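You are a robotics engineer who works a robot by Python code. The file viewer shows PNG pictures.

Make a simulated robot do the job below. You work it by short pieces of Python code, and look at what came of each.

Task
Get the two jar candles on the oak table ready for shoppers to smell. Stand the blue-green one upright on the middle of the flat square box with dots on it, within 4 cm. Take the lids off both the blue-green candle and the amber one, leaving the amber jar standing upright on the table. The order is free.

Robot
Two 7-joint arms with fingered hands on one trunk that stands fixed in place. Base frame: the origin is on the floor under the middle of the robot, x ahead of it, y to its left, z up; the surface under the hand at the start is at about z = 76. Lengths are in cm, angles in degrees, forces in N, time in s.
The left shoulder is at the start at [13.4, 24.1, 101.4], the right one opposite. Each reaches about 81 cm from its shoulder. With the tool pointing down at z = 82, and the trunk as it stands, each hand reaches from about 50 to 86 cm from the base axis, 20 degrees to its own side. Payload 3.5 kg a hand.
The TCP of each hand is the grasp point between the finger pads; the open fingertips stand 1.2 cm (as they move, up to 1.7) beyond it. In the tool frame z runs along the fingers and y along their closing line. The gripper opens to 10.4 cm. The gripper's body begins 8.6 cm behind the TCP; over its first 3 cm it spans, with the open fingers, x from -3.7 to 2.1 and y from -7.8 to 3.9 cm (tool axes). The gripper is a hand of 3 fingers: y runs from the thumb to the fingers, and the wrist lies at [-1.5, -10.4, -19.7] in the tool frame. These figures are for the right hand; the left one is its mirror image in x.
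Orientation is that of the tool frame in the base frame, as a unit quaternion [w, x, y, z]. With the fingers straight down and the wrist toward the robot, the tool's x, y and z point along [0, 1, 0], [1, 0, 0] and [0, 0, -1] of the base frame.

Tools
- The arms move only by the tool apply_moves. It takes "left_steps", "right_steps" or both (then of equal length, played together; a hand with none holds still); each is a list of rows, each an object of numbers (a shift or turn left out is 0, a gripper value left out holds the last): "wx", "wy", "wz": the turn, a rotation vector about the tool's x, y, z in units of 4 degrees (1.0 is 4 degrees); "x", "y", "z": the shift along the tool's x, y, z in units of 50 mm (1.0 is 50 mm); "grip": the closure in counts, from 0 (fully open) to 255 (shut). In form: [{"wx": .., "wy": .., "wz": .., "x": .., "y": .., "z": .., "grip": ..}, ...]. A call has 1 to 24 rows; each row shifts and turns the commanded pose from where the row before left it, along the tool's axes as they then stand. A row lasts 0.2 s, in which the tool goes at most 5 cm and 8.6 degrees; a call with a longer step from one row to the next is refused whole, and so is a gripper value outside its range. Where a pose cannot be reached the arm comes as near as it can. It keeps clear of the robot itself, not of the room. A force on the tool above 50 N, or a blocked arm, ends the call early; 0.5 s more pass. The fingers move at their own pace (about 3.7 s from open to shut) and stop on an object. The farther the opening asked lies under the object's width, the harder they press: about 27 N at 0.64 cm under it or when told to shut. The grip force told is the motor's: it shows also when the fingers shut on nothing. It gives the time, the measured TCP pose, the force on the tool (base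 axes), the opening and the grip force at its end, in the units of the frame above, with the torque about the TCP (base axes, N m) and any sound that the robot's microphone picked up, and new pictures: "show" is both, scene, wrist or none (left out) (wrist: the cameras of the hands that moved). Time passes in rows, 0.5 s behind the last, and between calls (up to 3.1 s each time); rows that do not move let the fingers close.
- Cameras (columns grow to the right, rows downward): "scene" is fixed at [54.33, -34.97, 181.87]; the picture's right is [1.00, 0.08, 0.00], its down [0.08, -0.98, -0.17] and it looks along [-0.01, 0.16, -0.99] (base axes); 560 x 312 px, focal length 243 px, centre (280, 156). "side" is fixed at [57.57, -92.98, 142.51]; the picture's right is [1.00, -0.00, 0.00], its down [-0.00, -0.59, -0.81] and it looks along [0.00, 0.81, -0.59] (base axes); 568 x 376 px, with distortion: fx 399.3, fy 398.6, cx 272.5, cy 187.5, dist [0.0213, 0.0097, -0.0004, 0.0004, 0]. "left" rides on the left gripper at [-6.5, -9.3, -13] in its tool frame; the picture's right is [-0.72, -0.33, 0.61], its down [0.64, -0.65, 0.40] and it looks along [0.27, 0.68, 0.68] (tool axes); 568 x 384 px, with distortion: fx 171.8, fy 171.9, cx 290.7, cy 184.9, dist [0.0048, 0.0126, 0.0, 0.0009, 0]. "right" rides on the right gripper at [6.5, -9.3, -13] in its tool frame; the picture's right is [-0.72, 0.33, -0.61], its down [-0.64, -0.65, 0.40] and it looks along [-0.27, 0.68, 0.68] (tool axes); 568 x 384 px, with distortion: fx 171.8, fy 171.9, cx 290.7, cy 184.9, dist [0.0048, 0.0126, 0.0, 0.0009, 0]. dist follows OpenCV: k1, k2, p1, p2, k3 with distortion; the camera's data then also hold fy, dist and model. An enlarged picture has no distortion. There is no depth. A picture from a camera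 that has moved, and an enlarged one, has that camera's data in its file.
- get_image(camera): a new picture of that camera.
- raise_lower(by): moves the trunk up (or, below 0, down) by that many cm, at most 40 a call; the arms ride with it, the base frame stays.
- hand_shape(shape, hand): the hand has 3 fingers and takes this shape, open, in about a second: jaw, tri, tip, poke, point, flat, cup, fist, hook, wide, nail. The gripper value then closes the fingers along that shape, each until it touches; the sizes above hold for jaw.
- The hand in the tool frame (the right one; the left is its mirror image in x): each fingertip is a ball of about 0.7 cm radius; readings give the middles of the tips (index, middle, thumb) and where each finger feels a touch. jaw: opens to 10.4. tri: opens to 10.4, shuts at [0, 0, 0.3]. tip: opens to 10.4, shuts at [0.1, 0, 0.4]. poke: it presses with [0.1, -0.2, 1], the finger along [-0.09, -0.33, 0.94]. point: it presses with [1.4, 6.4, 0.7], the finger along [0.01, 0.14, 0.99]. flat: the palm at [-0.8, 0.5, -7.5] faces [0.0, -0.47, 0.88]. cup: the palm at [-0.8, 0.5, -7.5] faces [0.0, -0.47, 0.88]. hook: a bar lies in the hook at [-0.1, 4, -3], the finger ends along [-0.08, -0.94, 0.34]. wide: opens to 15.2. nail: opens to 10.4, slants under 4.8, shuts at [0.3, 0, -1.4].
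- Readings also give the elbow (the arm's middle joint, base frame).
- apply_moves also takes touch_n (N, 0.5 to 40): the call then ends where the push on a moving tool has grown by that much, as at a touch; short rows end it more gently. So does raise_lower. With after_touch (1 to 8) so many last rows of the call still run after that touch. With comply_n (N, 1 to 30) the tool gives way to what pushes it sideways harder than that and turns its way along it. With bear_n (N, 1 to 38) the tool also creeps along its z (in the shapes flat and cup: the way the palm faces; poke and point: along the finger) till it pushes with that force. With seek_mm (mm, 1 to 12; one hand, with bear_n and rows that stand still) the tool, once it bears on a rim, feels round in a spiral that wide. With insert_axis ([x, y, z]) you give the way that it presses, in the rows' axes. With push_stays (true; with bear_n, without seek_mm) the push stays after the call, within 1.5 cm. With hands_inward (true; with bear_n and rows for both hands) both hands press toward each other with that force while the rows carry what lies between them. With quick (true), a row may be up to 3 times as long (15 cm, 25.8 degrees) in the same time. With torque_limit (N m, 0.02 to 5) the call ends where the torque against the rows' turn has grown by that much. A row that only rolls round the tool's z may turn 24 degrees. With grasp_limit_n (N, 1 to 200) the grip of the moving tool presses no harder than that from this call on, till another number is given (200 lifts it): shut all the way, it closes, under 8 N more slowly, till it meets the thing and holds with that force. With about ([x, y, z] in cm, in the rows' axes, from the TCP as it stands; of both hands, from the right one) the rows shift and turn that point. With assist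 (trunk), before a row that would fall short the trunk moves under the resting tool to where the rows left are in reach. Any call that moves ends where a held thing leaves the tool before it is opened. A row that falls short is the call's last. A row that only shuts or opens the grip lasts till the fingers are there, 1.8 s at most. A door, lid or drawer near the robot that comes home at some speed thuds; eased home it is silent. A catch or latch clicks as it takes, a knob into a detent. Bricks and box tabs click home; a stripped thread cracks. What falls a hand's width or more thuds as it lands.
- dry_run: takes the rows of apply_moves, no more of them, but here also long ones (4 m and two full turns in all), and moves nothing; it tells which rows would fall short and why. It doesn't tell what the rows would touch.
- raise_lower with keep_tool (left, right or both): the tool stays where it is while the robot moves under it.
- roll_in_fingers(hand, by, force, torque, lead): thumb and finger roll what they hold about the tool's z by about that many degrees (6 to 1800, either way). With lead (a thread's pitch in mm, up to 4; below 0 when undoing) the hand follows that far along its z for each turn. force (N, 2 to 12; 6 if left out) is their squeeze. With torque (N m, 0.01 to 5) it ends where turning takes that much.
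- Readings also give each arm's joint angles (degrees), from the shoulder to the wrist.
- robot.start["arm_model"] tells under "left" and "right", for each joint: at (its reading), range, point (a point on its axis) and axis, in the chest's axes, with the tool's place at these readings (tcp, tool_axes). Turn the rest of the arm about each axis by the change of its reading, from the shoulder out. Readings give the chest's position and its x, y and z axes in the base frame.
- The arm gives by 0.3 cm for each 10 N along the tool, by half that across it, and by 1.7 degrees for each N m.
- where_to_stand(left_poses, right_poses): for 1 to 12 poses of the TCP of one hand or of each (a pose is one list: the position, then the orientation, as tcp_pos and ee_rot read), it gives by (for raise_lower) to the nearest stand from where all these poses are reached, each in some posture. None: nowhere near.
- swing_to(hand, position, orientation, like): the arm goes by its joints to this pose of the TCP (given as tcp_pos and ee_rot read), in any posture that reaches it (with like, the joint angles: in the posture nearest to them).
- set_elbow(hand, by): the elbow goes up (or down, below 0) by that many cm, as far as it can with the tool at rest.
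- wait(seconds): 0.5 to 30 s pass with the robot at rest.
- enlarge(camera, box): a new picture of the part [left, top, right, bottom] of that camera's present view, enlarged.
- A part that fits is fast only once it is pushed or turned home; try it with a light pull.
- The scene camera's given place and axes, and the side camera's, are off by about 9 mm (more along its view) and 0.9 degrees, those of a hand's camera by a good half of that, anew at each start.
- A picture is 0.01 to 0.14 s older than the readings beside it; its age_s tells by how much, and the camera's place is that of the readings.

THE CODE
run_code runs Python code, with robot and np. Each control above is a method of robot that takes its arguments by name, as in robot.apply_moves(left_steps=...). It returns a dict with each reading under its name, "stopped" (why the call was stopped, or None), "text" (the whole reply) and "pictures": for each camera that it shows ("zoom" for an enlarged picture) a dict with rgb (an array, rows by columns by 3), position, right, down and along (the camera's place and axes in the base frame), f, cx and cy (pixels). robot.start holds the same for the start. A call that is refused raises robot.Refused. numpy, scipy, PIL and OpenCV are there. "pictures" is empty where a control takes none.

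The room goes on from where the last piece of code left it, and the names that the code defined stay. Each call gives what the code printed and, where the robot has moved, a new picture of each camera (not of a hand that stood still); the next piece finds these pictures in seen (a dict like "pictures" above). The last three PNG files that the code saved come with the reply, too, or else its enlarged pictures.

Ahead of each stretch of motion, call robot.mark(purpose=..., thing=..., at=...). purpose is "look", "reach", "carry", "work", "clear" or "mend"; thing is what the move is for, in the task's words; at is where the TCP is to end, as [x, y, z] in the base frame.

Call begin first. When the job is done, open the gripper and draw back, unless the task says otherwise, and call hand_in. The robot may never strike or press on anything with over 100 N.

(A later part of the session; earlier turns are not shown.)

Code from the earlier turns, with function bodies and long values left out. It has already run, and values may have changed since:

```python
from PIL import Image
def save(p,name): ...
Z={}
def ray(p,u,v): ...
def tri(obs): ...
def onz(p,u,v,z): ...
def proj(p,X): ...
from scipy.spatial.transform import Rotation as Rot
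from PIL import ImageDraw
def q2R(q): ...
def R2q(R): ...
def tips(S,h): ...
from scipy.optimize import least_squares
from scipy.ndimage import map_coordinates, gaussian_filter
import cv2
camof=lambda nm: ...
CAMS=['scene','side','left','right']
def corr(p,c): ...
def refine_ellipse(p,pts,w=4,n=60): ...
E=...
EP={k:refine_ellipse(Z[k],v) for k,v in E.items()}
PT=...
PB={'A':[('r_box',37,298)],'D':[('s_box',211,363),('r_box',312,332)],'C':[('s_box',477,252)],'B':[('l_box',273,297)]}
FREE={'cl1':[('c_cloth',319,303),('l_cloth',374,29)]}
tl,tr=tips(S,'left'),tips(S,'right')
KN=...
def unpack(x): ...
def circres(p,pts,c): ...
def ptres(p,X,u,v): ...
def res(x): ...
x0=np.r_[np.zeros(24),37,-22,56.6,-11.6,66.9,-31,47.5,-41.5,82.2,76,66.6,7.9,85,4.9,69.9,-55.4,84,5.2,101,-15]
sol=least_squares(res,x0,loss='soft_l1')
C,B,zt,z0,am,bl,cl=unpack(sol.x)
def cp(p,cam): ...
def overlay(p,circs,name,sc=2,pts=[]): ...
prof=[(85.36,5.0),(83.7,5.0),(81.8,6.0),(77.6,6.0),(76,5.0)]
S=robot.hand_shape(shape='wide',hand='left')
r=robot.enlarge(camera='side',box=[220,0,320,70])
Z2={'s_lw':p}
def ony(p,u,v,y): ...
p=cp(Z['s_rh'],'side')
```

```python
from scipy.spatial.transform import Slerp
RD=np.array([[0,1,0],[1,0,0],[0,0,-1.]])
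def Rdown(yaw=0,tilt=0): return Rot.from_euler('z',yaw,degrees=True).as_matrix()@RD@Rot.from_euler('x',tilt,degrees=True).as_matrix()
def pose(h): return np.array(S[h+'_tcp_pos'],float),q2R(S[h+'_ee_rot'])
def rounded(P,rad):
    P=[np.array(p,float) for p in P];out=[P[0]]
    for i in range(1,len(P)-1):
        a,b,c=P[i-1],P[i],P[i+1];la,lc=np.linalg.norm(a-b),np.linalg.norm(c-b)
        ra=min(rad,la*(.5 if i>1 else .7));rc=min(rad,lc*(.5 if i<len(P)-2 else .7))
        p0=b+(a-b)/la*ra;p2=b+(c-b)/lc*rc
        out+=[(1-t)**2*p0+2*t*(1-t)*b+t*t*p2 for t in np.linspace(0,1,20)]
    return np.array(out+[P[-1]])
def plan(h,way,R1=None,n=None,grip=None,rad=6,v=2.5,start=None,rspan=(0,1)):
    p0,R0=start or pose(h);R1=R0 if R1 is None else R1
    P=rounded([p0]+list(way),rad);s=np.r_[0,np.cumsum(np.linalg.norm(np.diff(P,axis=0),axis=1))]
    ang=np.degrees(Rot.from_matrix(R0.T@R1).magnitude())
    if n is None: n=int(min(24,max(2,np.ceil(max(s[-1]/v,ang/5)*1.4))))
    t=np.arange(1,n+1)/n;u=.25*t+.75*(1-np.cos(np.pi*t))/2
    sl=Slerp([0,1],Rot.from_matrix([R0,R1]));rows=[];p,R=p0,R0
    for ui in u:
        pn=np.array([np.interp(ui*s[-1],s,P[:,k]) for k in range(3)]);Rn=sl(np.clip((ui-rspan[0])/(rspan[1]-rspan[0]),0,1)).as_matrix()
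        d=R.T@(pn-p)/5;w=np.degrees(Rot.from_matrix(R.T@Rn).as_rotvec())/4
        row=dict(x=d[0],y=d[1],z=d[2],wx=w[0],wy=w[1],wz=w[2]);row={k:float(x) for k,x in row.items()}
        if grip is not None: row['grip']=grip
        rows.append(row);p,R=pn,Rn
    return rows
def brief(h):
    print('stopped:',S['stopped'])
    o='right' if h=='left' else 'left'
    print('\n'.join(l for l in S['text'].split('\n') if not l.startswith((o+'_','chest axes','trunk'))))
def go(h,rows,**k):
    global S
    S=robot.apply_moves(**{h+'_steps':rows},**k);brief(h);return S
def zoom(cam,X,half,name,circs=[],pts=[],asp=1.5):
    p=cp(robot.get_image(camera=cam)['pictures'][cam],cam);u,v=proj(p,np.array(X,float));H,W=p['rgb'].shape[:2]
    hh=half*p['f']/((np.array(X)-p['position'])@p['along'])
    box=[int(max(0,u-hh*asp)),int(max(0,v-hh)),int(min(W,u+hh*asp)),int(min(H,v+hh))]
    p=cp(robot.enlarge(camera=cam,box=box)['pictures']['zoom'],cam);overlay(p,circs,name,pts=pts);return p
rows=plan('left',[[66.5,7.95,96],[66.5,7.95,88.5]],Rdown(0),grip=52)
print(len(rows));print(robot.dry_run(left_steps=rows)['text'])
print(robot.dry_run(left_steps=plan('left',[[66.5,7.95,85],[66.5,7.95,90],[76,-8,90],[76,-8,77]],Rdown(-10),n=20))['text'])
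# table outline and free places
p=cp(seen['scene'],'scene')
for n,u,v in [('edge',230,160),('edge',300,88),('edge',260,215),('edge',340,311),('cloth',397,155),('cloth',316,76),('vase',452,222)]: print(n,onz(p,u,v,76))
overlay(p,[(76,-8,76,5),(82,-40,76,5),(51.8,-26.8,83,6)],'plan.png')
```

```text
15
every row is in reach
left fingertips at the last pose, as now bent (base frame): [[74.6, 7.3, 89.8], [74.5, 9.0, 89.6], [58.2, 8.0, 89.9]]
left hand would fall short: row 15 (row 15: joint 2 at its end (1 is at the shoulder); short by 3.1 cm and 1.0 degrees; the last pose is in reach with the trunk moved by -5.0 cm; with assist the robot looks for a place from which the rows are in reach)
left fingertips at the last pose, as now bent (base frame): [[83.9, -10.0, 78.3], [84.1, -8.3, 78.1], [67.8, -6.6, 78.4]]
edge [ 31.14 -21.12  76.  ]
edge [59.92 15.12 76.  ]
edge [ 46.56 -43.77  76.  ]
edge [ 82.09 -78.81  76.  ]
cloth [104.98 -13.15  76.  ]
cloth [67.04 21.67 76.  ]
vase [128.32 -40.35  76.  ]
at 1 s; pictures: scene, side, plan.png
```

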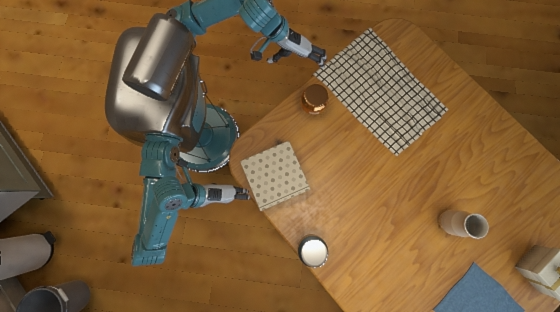

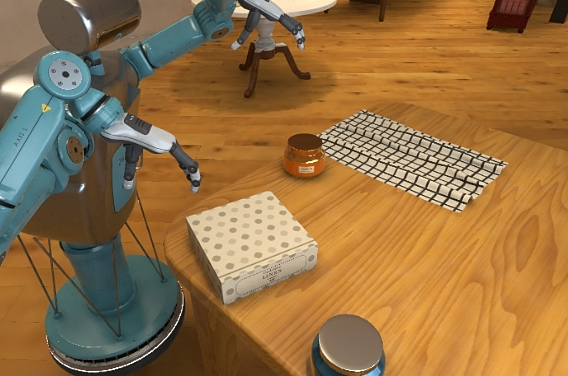

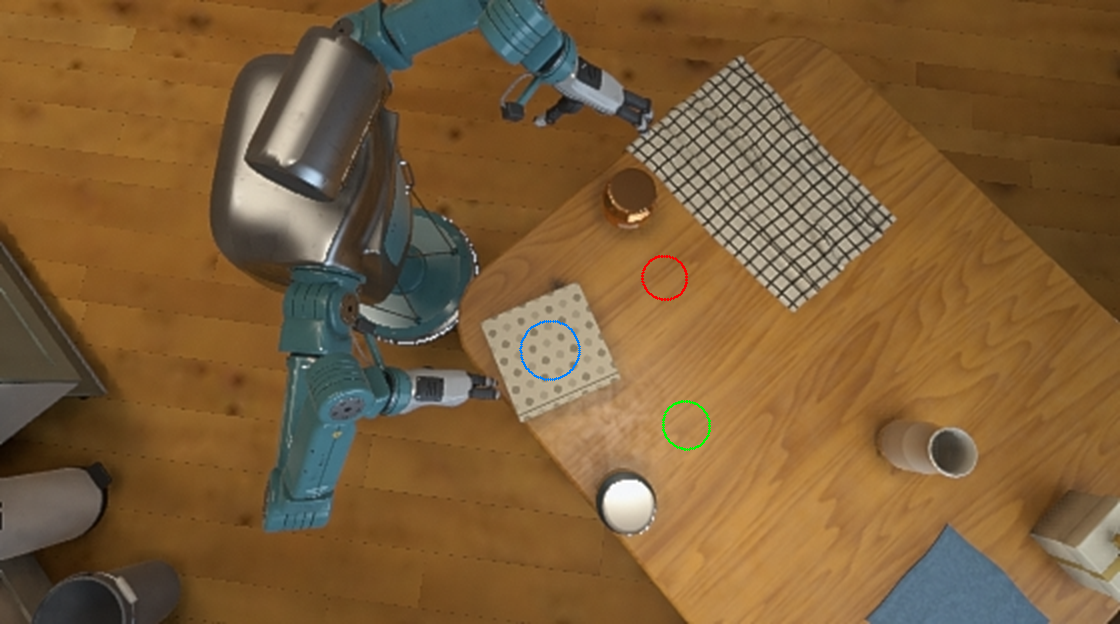

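```python
def chain(h,segs):
    st=pose(h);rows=[]
    for way,R,n in segs:
        rows+=plan(h,way,R,n=n,start=st);st=(np.array(way[-1],float),R)
    return rows
for y0,y1,xy in [(0,-25,(72,-7)),(-15,-30,(74,-7)),(-15,-15,(70,-7)),(-15,-30,(77,-5)),(0,-30,(74,-7))]:
    rows=chain('left',[([[66.5,7.95,96],[66.5,7.95,85]],Rdown(y0),8),([[66.5,7.95,90],[*xy,90],[*xy,76.8]],Rdown(y1),12)])
    print(y0,y1,xy,robot.dry_run(left_steps=rows)['text'].split('\n')[0])
for y0,y1,y2,xy in [(0,0,0,(78,-42)),(-20,-10,0,(78,-42)),(-25,-15,0,(80,-44)),(-20,-20,-20,(78,-42)),(-10,-10,10,(78,-42))]:
    rows=chain('right',[([[69.25,-55.6,96],[69.25,-55.6,85]],Rdown(y0),5),([[69.25,-55.6,90],[*xy,90],[*xy,76.8]],Rdown(y1),6),([[*xy,90],[69.25,-55.6,90],[69.25,-55.6,84.3]],Rdown(y0),5),([[69.25,-55.6,96],[51.8,-26.8,96],[51.8,-26.8,91]],Rdown(y2),8)])
    print(y0,y1,y2,xy,robot.dry_run(right_steps=rows)['text'].split('\n')[0])
```

```text
0 -25 (72, -7) every row is in reach
-15 -30 (74, -7) every row is in reach
-15 -15 (70, -7) every row is in reach
-15 -30 (77, -5) left hand would fall short: row 15, 16, 17, 18, 19, 20 (row 15: the arm is stretched; short by 0.8 cm and 0.0 degrees; the last pose is in reach with the trunk moved by -5.0 cm; with assist the robot looks for a place from which the rows are in reach)
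0 -30 (74, -7) every row is in reach
0 0 0 (78, -42) every row is in reach
-20 -10 0 (78, -42) every row is in reach
-25 -15 0 (80, -44) right hand would fall short: row 9, 10, 11, 12, 13 (row 9: the arm is stretched; short by 3.1 cm and 1.0 degrees; another posture of the arm reaches the last pose; with assist the robot looks for a place from which the rows are in reach)
-20 -20 -20 (78, -42) every row is in reach
-10 -10 10 (78, -42) every row is in reach
at 1 s; pictures: scene, side
```

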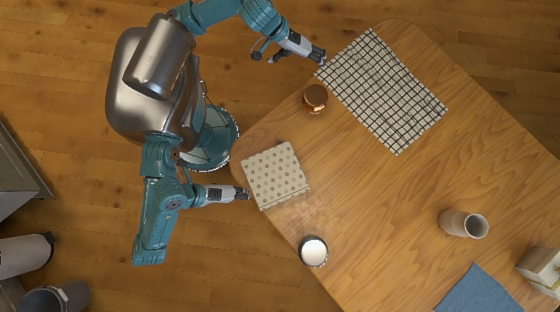

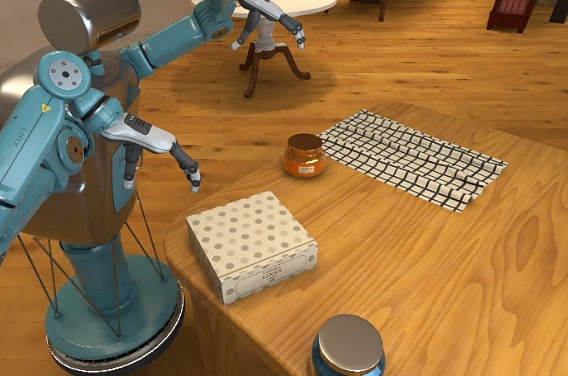

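```python
go('left',plan('left',[[66.5,7.95,95],[66.5,7.95,87.5]],Rdown(0),grip=55))
jar=lambda c,z0=76:[(c[0],c[1],z0+9.36,4.98),(c[0],c[1],z0+7.9,4.98),(c[0],c[1],z0+5.7,5.95)]
Z2['s1']=zoom('side',[66.5,8,87],9,'a.png',jar(am),tips(S,'left'))
Z2['l1']=zoom('left',[66.5,8,85],8,'b.png',jar(am),tips(S,'left'))
Z2['c1']=zoom('scene',[66.5,8,87],9,'c.png',jar(am),tips(S,'left'))
```

```text
stopped: None
time: 4.5
left_tcp_pos: [66.45, 8.01, 87.61]
left_ee_rot: [0.0, 0.707, 0.708, -0.001]
left_contact_force: [0.8, -0.1, -0.8]
left_wrist_torque: [0.04, -0.04, 0.03]
left_grip_width: 12.05
left_finger_force: 0.1
left_shape: wide
left_fingertips: [[-0.64, 6.6, -0.11], [1.08, 6.66, -0.16], [0.04, -6.67, -0.36]]
left_joint angles: [108.7, 23.1, -79.1, 89.0, 56.3, -84.9, 64.2]
left_elbow: [42.27, 33.27, 101.89]
left joints allow a turn about the tool's z of: [100.0, -80.0]
chest position: [11.54, -0.04, 102.16]
at 4 s; pictures: scene, left, side, a.png, b.png, c.png
```

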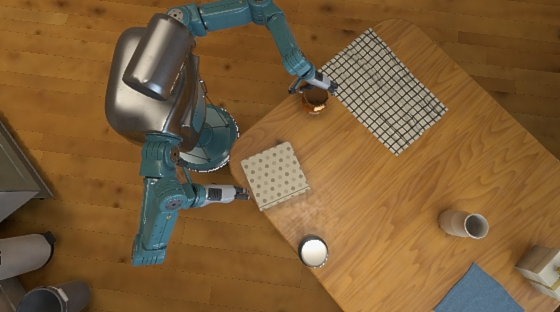

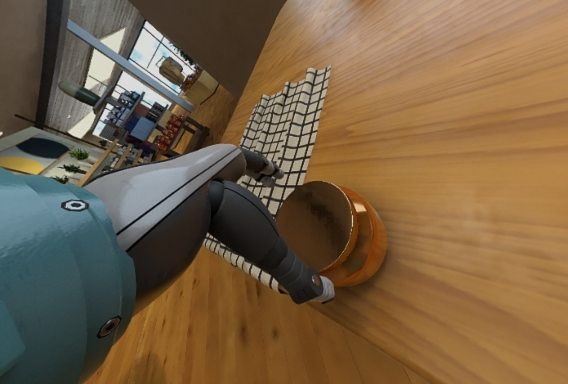

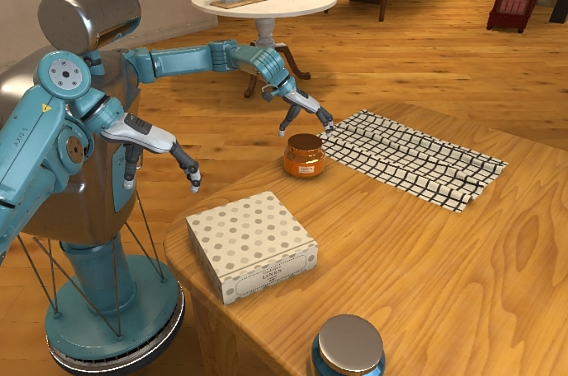

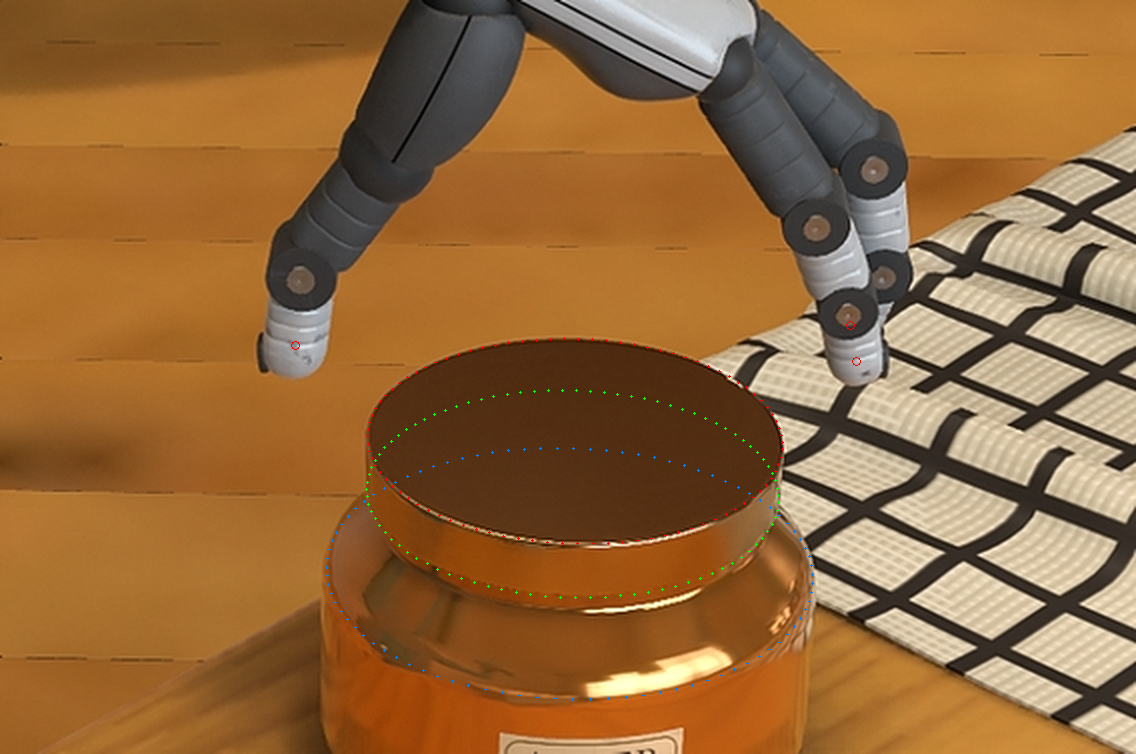

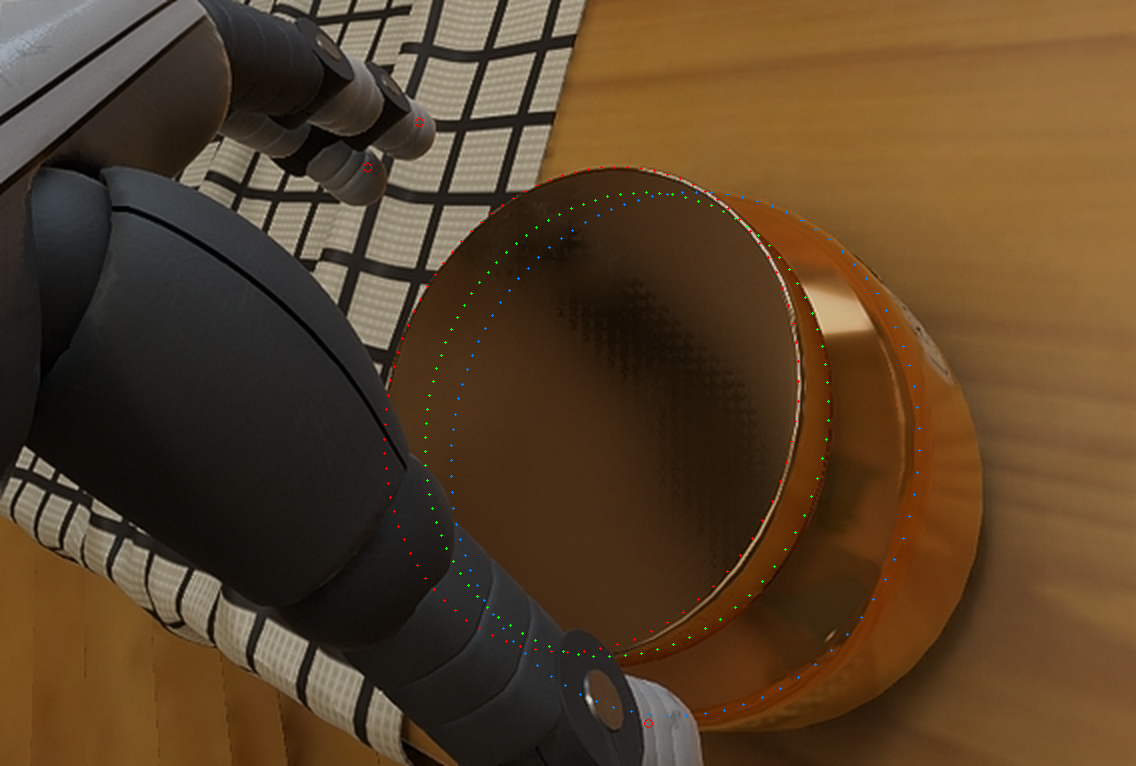

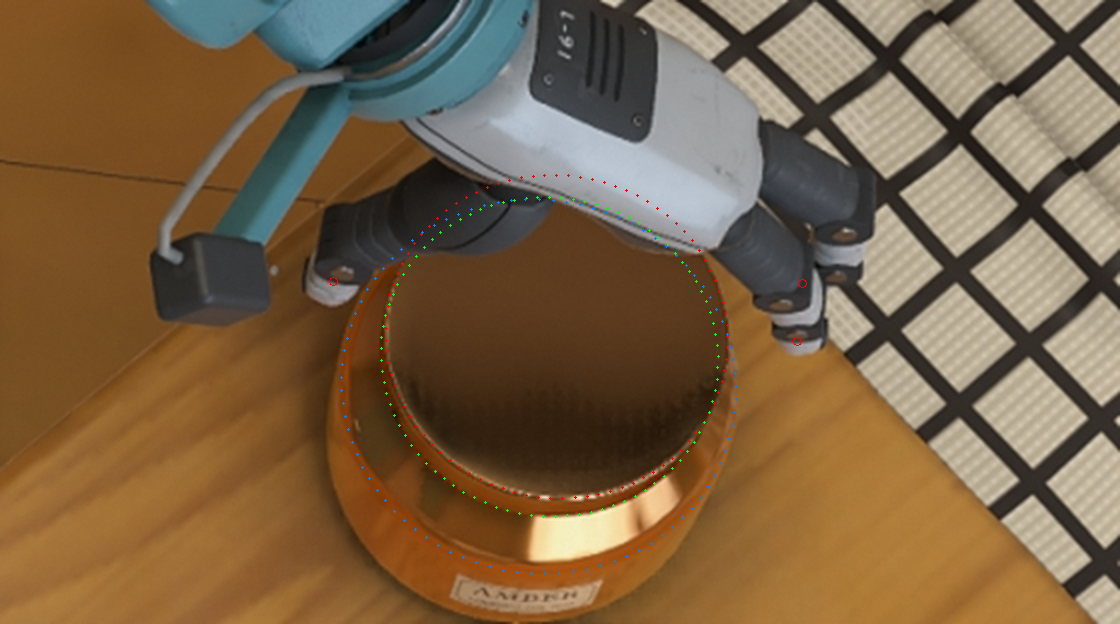

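```python
rows=plan('left',[[66.5,7.95,84.9]],Rdown(0),n=3)+[dict(grip=255),dict(grip=255)]
go('left',rows,grasp_limit_n=12)
Z2['s2']=zoom('side',[66.5,8,85],8,'a.png',[],tips(S,'left'));print(tips(S,'left'))
```

```text
stopped: None
time: 7.3
left_tcp_pos: [66.68, 7.88, 85.06]
left_ee_rot: [0.0, 0.707, 0.708, -0.002]
left_contact_force: [1.8, -1.1, 4.0]
left_mean force: [1.39, 0.37, 3.19]
left_wrist_torque: [-0.08, 0.22, -0.02]
left_grip_width: 9.66
left_finger_force: 11.4
left_shape: wide
left_fingertips: [[-0.51, 5.6, 0.39], [1.11, 5.43, 0.42], [-0.02, -5.88, -0.02]]
left_touch: [[-0.55, 4.99, -0.31], [0.98, 4.94, 0.38], [-0.04, -4.98, -0.36]]
left_joint angles: [107.0, 23.4, -81.4, 89.4, 54.9, -82.2, 65.8]
left_elbow: [42.14, 33.13, 100.92]
left joints allow a turn about the tool's z of: [100.0, -90.0]
chest position: [11.55, -0.04, 102.1]
[[72.28  7.38 84.66]
 [72.11  9.   84.62]
 [60.8   7.85 85.1 ]]
at 7 s; pictures: scene, left, side, a.png
```

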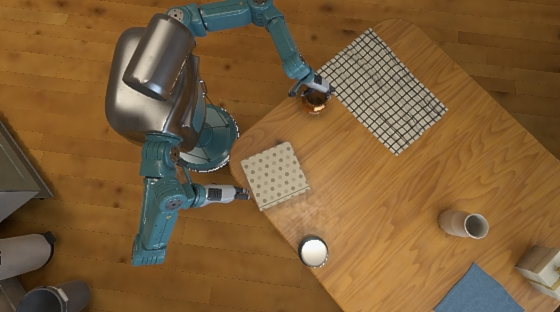

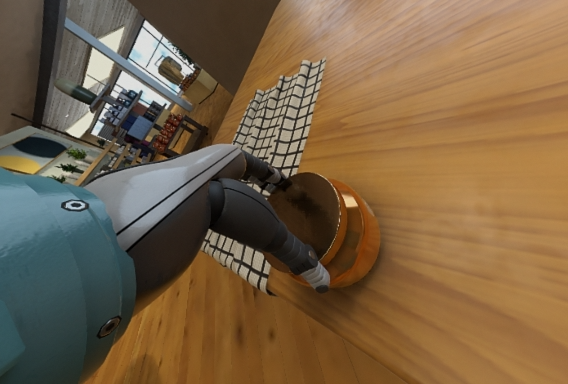

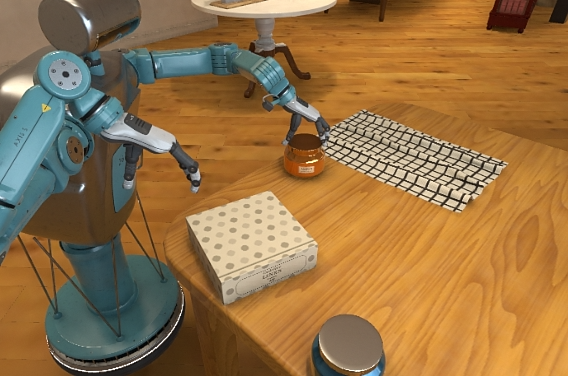

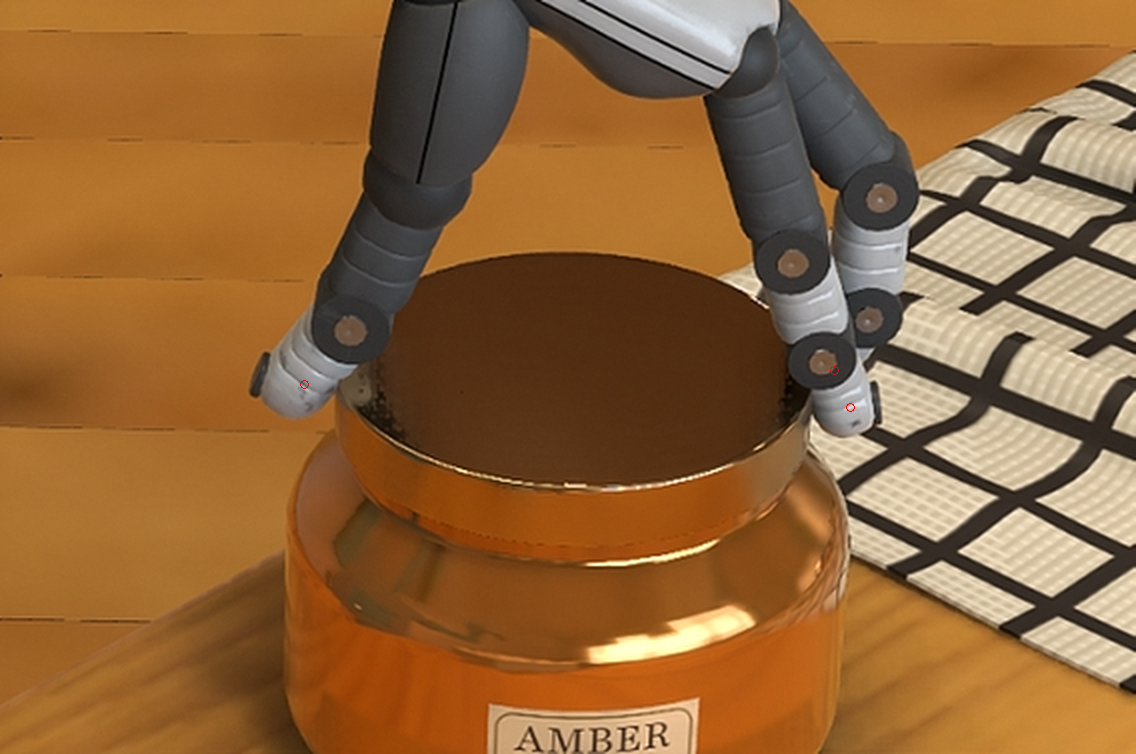

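```python
robot.mark(purpose='carry',thing='lid of the amber candle',at=[73,-7,77.1])
go('left',[dict(z=-.05),dict(z=-.07),dict(z=-.09)])
Z2['s3']=zoom('side',[66.5,8,83],8,'a.png',jar(am),tips(S,'left'));print(tips(S,'left'))
```

```text
stopped: None
time: 8.4
left_tcp_pos: [66.63, 7.98, 86.23]
left_ee_rot: [-0.001, 0.707, 0.707, -0.001]
left_contact_force: [1.4, 1.2, 3.3]
left_wrist_torque: [0.04, 0.01, -0.07]
left_grip_width: 9.57
left_finger_force: 5.3
left_shape: wide
left_fingertips: [[-0.48, 5.25, 0.48], [1.12, 5.28, 0.42], [0.03, -5.43, 0.22]]
left_touch: [[-0.51, 4.97, 0.66], [0.99, 4.79, 0.73], [-0.03, -4.99, 0.77]]
left_joint angles: [108.0, 23.1, -80.6, 89.0, 55.7, -83.3, 65.1]
left_elbow: [42.27, 33.36, 101.31]
left joints allow a turn about the tool's z of: [100.0, -80.0]
chest position: [11.54, -0.03, 102.11]
[[71.88  7.5  85.74]
 [71.91  9.1  85.8 ]
 [61.2   8.01 86.03]]
at 8 s; pictures: scene, left, side, a.png
```

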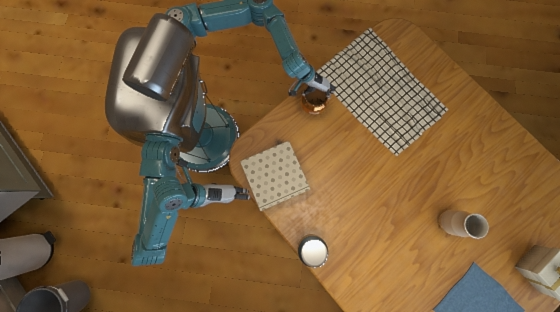

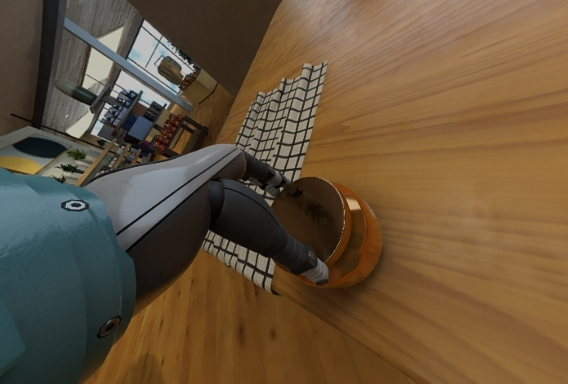

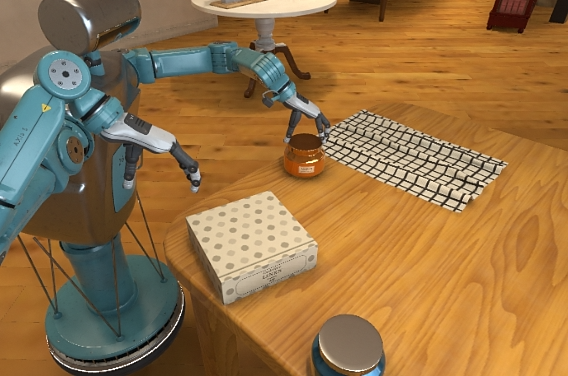

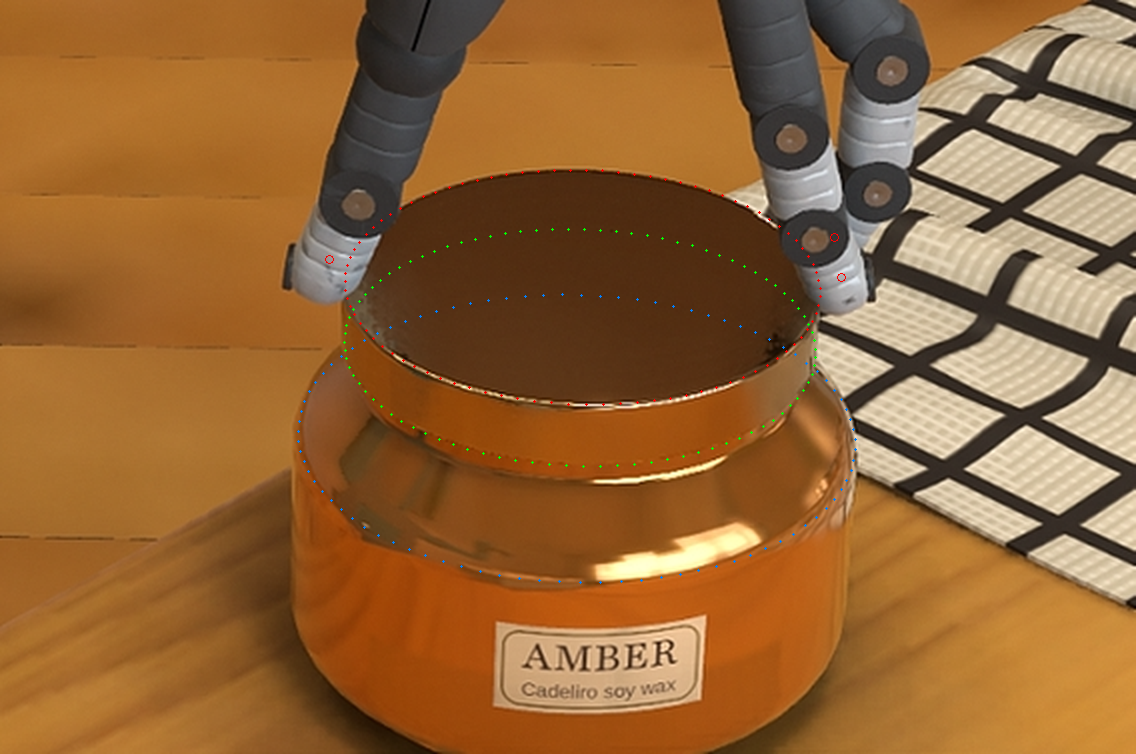

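```python
robot.mark(purpose='mend',thing='lid of the amber candle',at=[66.6,7.95,84.5])
rows=[dict(grip=66)]+plan('left',[[66.62,7.93,84.45]],Rdown(0,-3),n=3,grip=66)+[dict(grip=66),dict(grip=255),dict(grip=255)]
go('left',rows,grasp_limit_n=4)
Z2['s4']=zoom('side',[66.5,8,85],8,'a.png',[],tips(S,'left'));print(tips(S,'left'))
```

```text
stopped: None
time: 12.7
left_tcp_pos: [66.51, 7.88, 84.24]
left_ee_rot: [0.018, 0.709, 0.705, 0.021]
left_contact_force: [0.6, 1.1, 2.8]
left_mean force: [1.78, -0.05, 1.72]
left_wrist_torque: [-0.01, 0.12, -0.02]
left_grip_width: 10.14
left_finger_force: 3.9
left_shape: wide
left_fingertips: [[-0.66, 5.75, 0.3], [1.17, 5.35, 0.38], [0.08, -6.1, 0.14]]
left_touch: [[-0.7, 4.9, -0.73], [0.91, 4.89, 0.34], [-0.09, -5.12, -1.2]]
left_joint angles: [105.7, 24.4, -82.2, 92.8, 50.3, -81.4, 68.3]
left_elbow: [42.08, 33.79, 100.34]
left joints allow a turn about the tool's z of: [110.0, -90.0]
chest position: [11.55, -0.04, 102.11]
[[72.26  7.19 84.25]
 [71.88  9.02 84.16]
 [60.43  8.   83.76]]
at 13 s; pictures: scene, left, side, a.png
```

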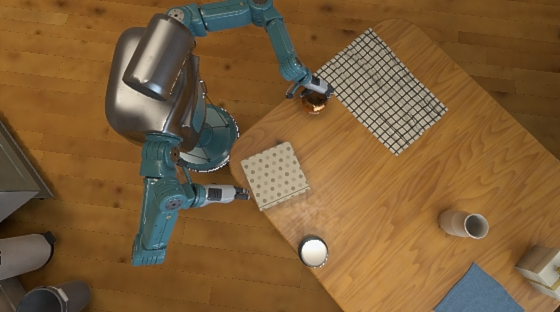

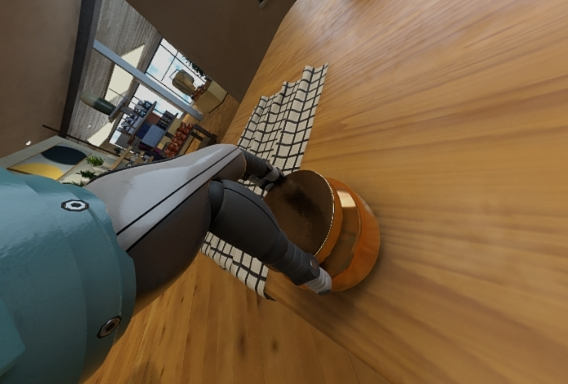

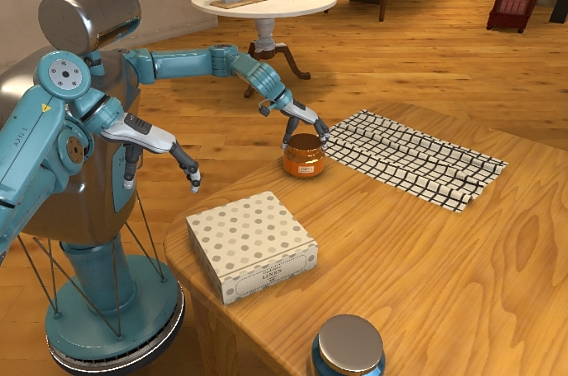

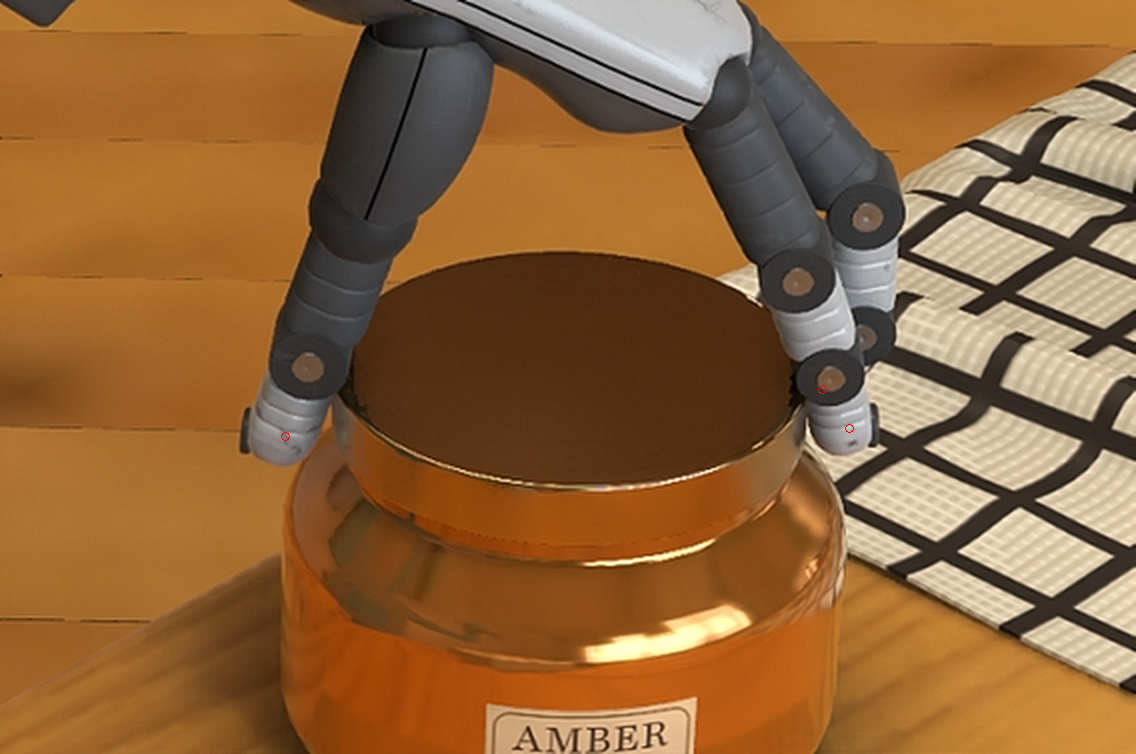

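```python
robot.mark(purpose='carry',thing='lid of the amber candle',at=[73,-7,77.1])
p0,R0=pose('left')
go('left',plan('left',[p0+[0,0,1.1]],n=3))
Z2['s5']=zoom('side',[66.5,8,83],8,'a.png',jar(am),tips(S,'left'));print(tips(S,'left'))
```

```text
stopped: None
time: 13.6
left_tcp_pos: [66.58, 7.87, 85.15]
left_ee_rot: [0.019, 0.709, 0.705, 0.021]
left_contact_force: [2.0, 1.4, -2.4]
left_wrist_torque: [-0.01, 0.07, 0.0]
left_grip_width: 9.81
left_finger_force: 3.3
left_shape: wide
left_fingertips: [[-0.53, 5.53, 0.39], [1.2, 5.38, 0.38], [-0.01, -5.93, 0.2]]
left_touch: [[-0.5, 4.9, -0.03], [1.0, 4.87, 0.46], [-0.12, -5.06, -0.46]]
left_joint angles: [106.4, 24.5, -81.6, 93.0, 50.9, -82.2, 68.0]
left_elbow: [42.08, 33.98, 100.7]
left joints allow a turn about the tool's z of: [110.0, -90.0]
chest position: [11.63, 0.09, 102.06]
[[72.12  7.31 85.07]
 [71.98  9.04 85.08]
 [60.67  7.89 84.62]]
at 14 s; pictures: scene, left, side, a.png
```

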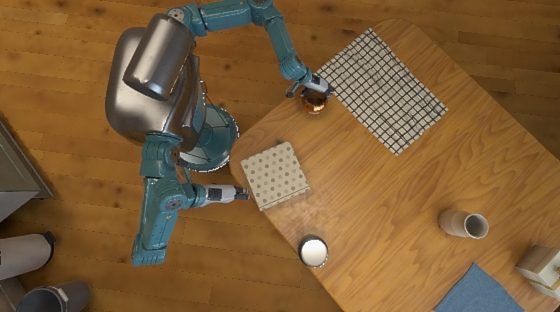

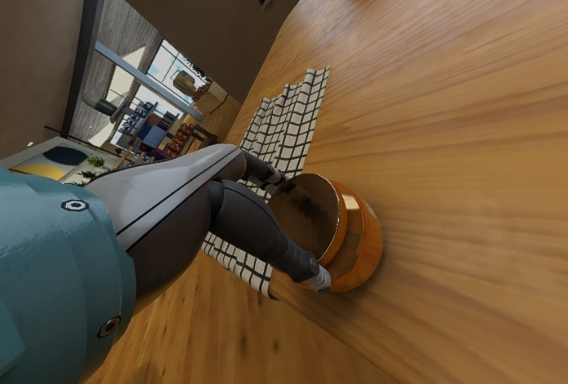

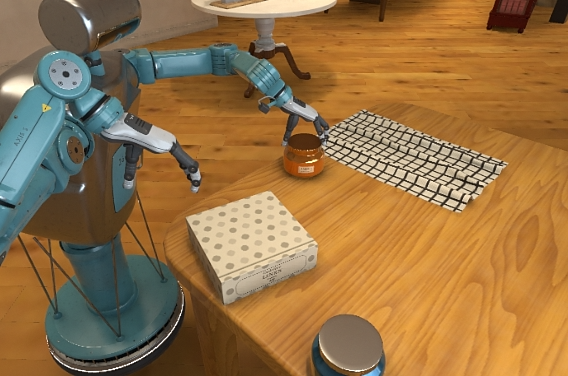

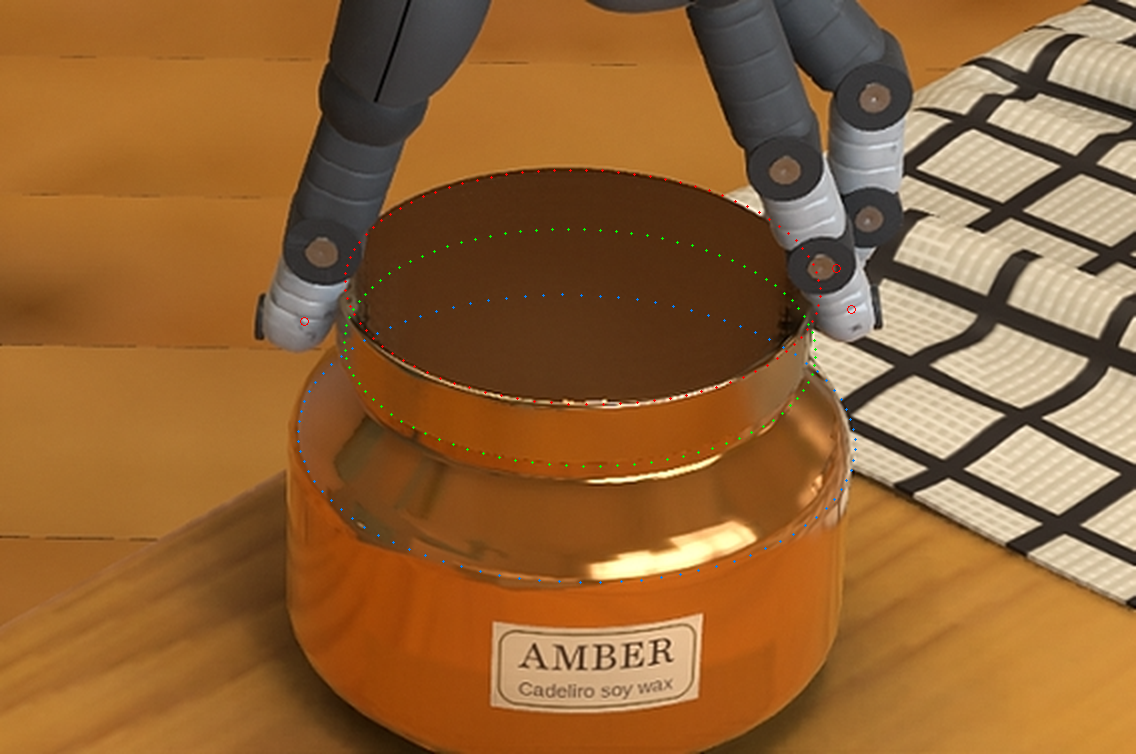

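```python
S=robot.wait(seconds=1);brief('left')
Z2['s6']=zoom('side',[66.5,3,83.8],3.5,'a.png')
Z2['l6']=zoom('left',[64,3.8,84],3.5,'b.png')
Z2['r6']=zoom('right',[63,4.5,83.8],3.5,'c.png')
```

```text
stopped: None
time: 14.6
left_tcp_pos: [66.59, 7.87, 85.15]
left_ee_rot: [0.019, 0.708, 0.706, 0.023]
left_contact_force: [1.9, 1.5, -3.8]
left_mean force: [1.14, 1.41, -3.28]
left_wrist_torque: [-0.01, -0.04, 0.04]
left_grip_width: 9.46
left_finger_force: 3.9
left_shape: wide
left_fingertips: [[-0.53, 5.53, 0.39], [1.2, 5.14, 0.38], [0.04, -5.91, 0.19]]
left_touch: [[-0.56, 4.75, -0.04], [0.9, 4.71, 0.38], [-0.06, -5.18, -0.36]]
left_joint angles: [106.4, 24.5, -81.6, 93.1, 50.7, -82.1, 68.1]
left_elbow: [41.93, 34.29, 100.68]
chest position: [11.62, 0.09, 102.06]
at 15 s; pictures: scene, left, side, a.png, b.png, c.png
```

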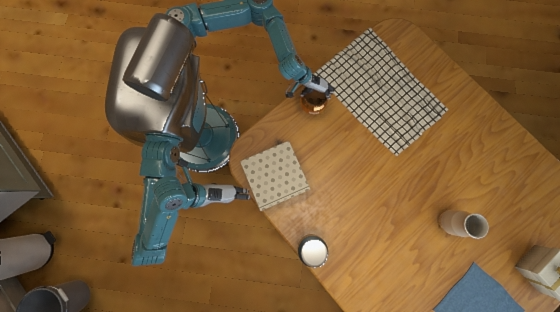

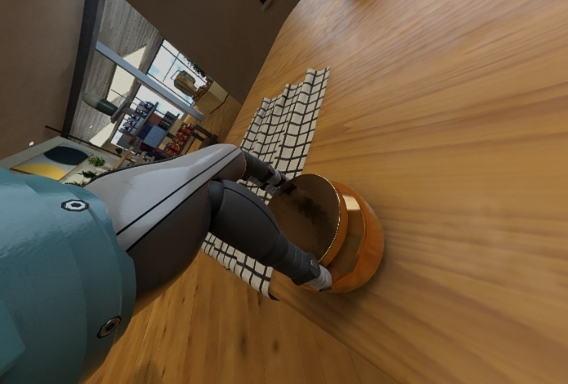

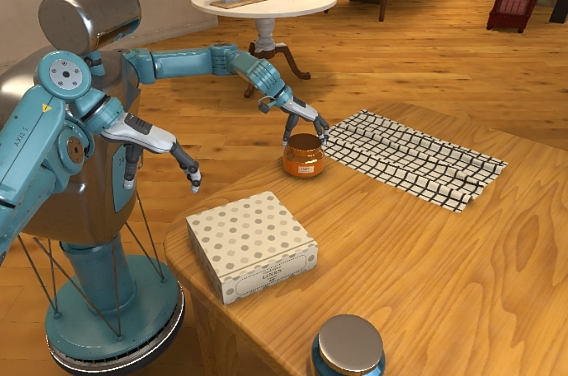

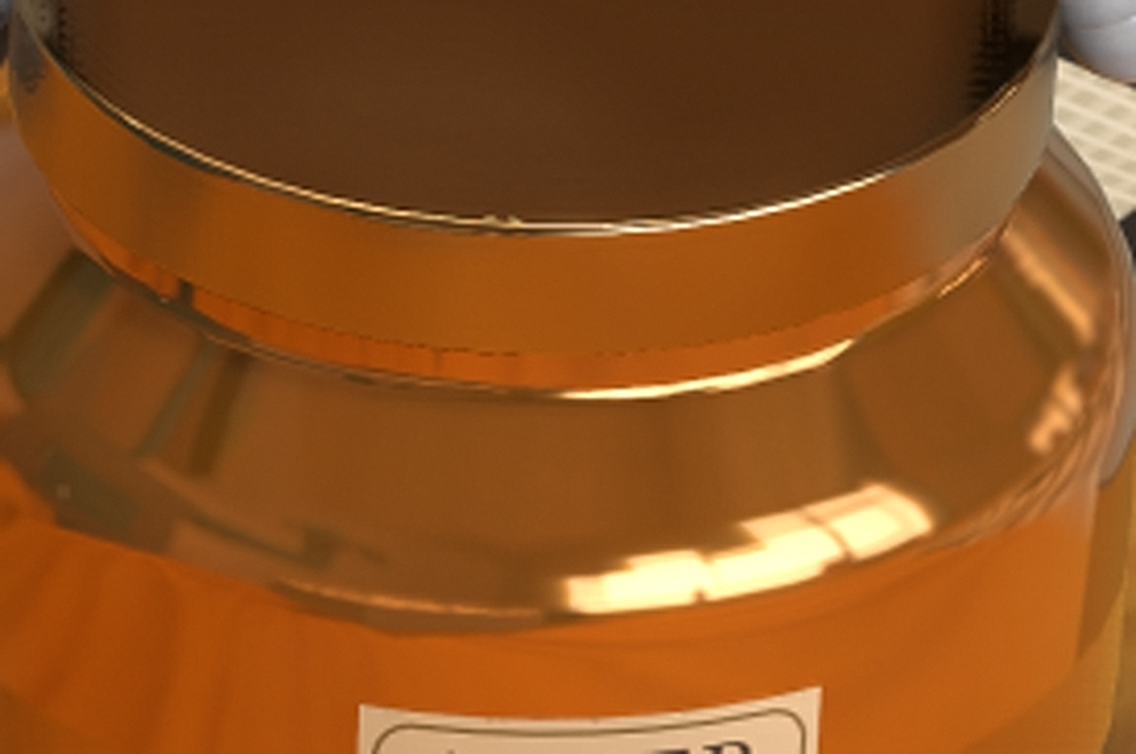

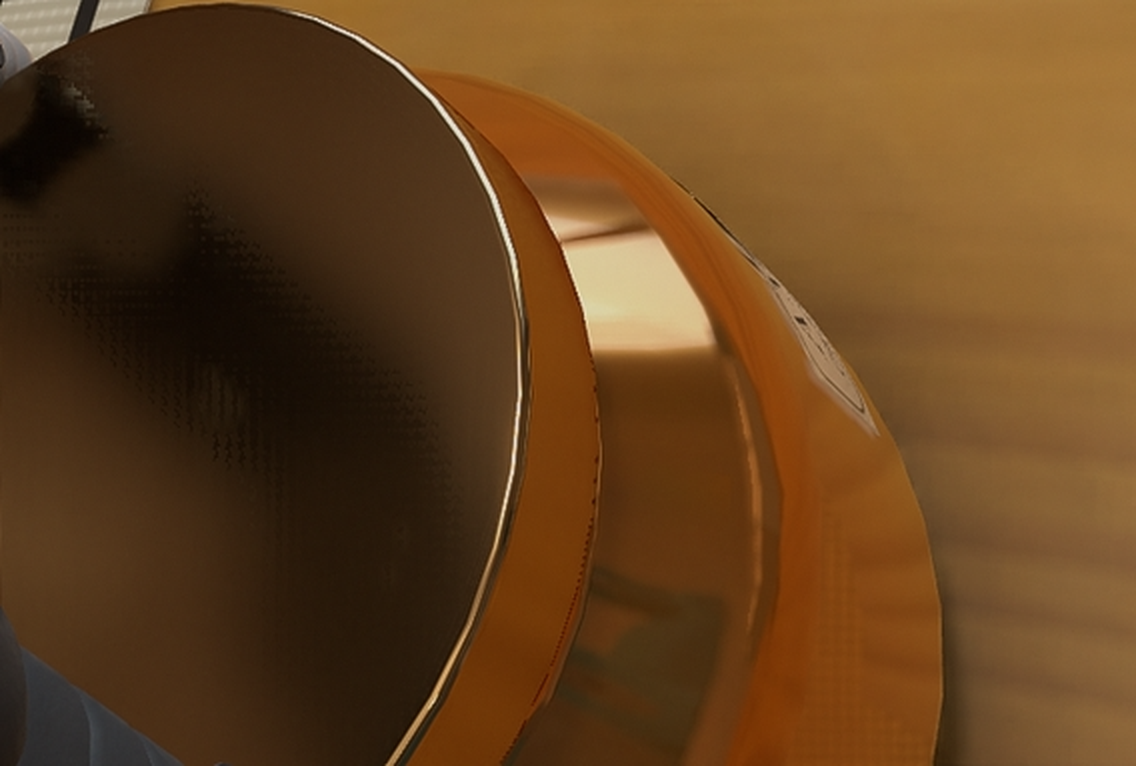

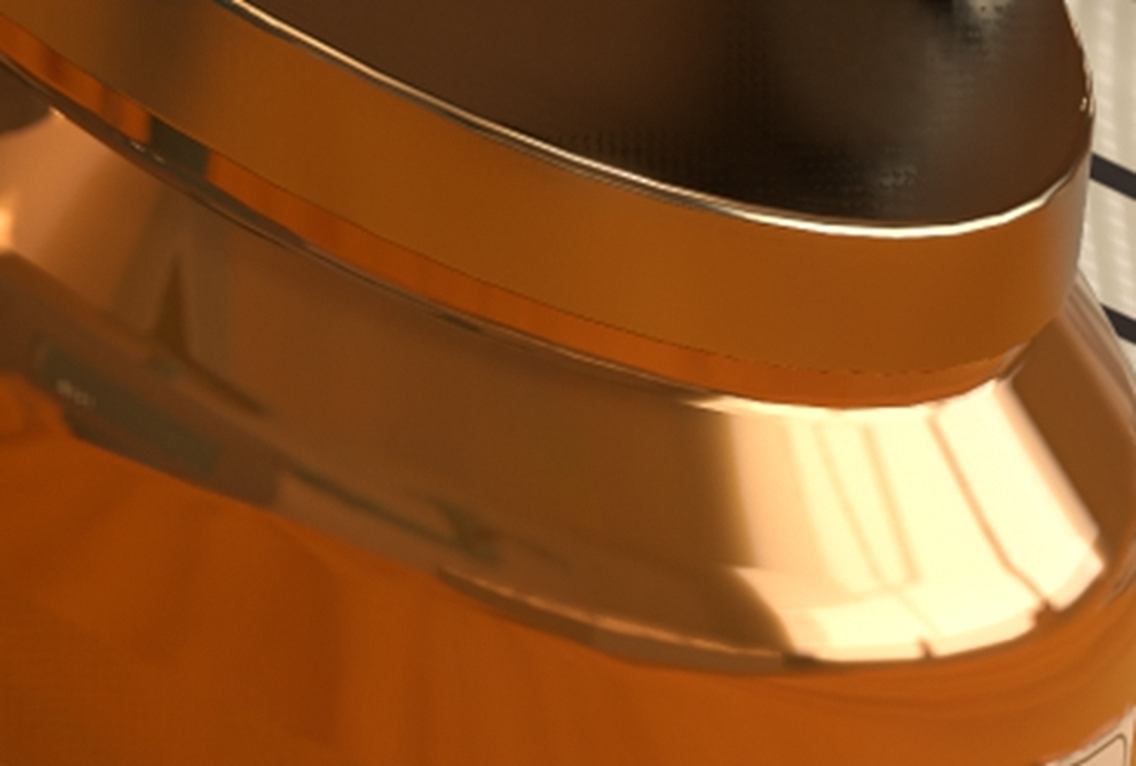

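```python
for nm,cam,box in [('s_amber','side',[270,120,340,190]),('r_amber','right',[70,0,180,80])]:
    p=robot.enlarge(camera=cam,box=box)['pictures']['zoom']
    Image.fromarray(np.hstack([Z[nm]['rgb'],p['rgb']])).resize((1704,570),Image.LANCZOS).save('cmp_'+nm+'.png')
    if cam=='right': overlay(cp(p,cam),jar(am),'c.png')
```

```text
at 15 s; pictures: cmp_s_amber.png, cmp_r_amber.png, c.png
```

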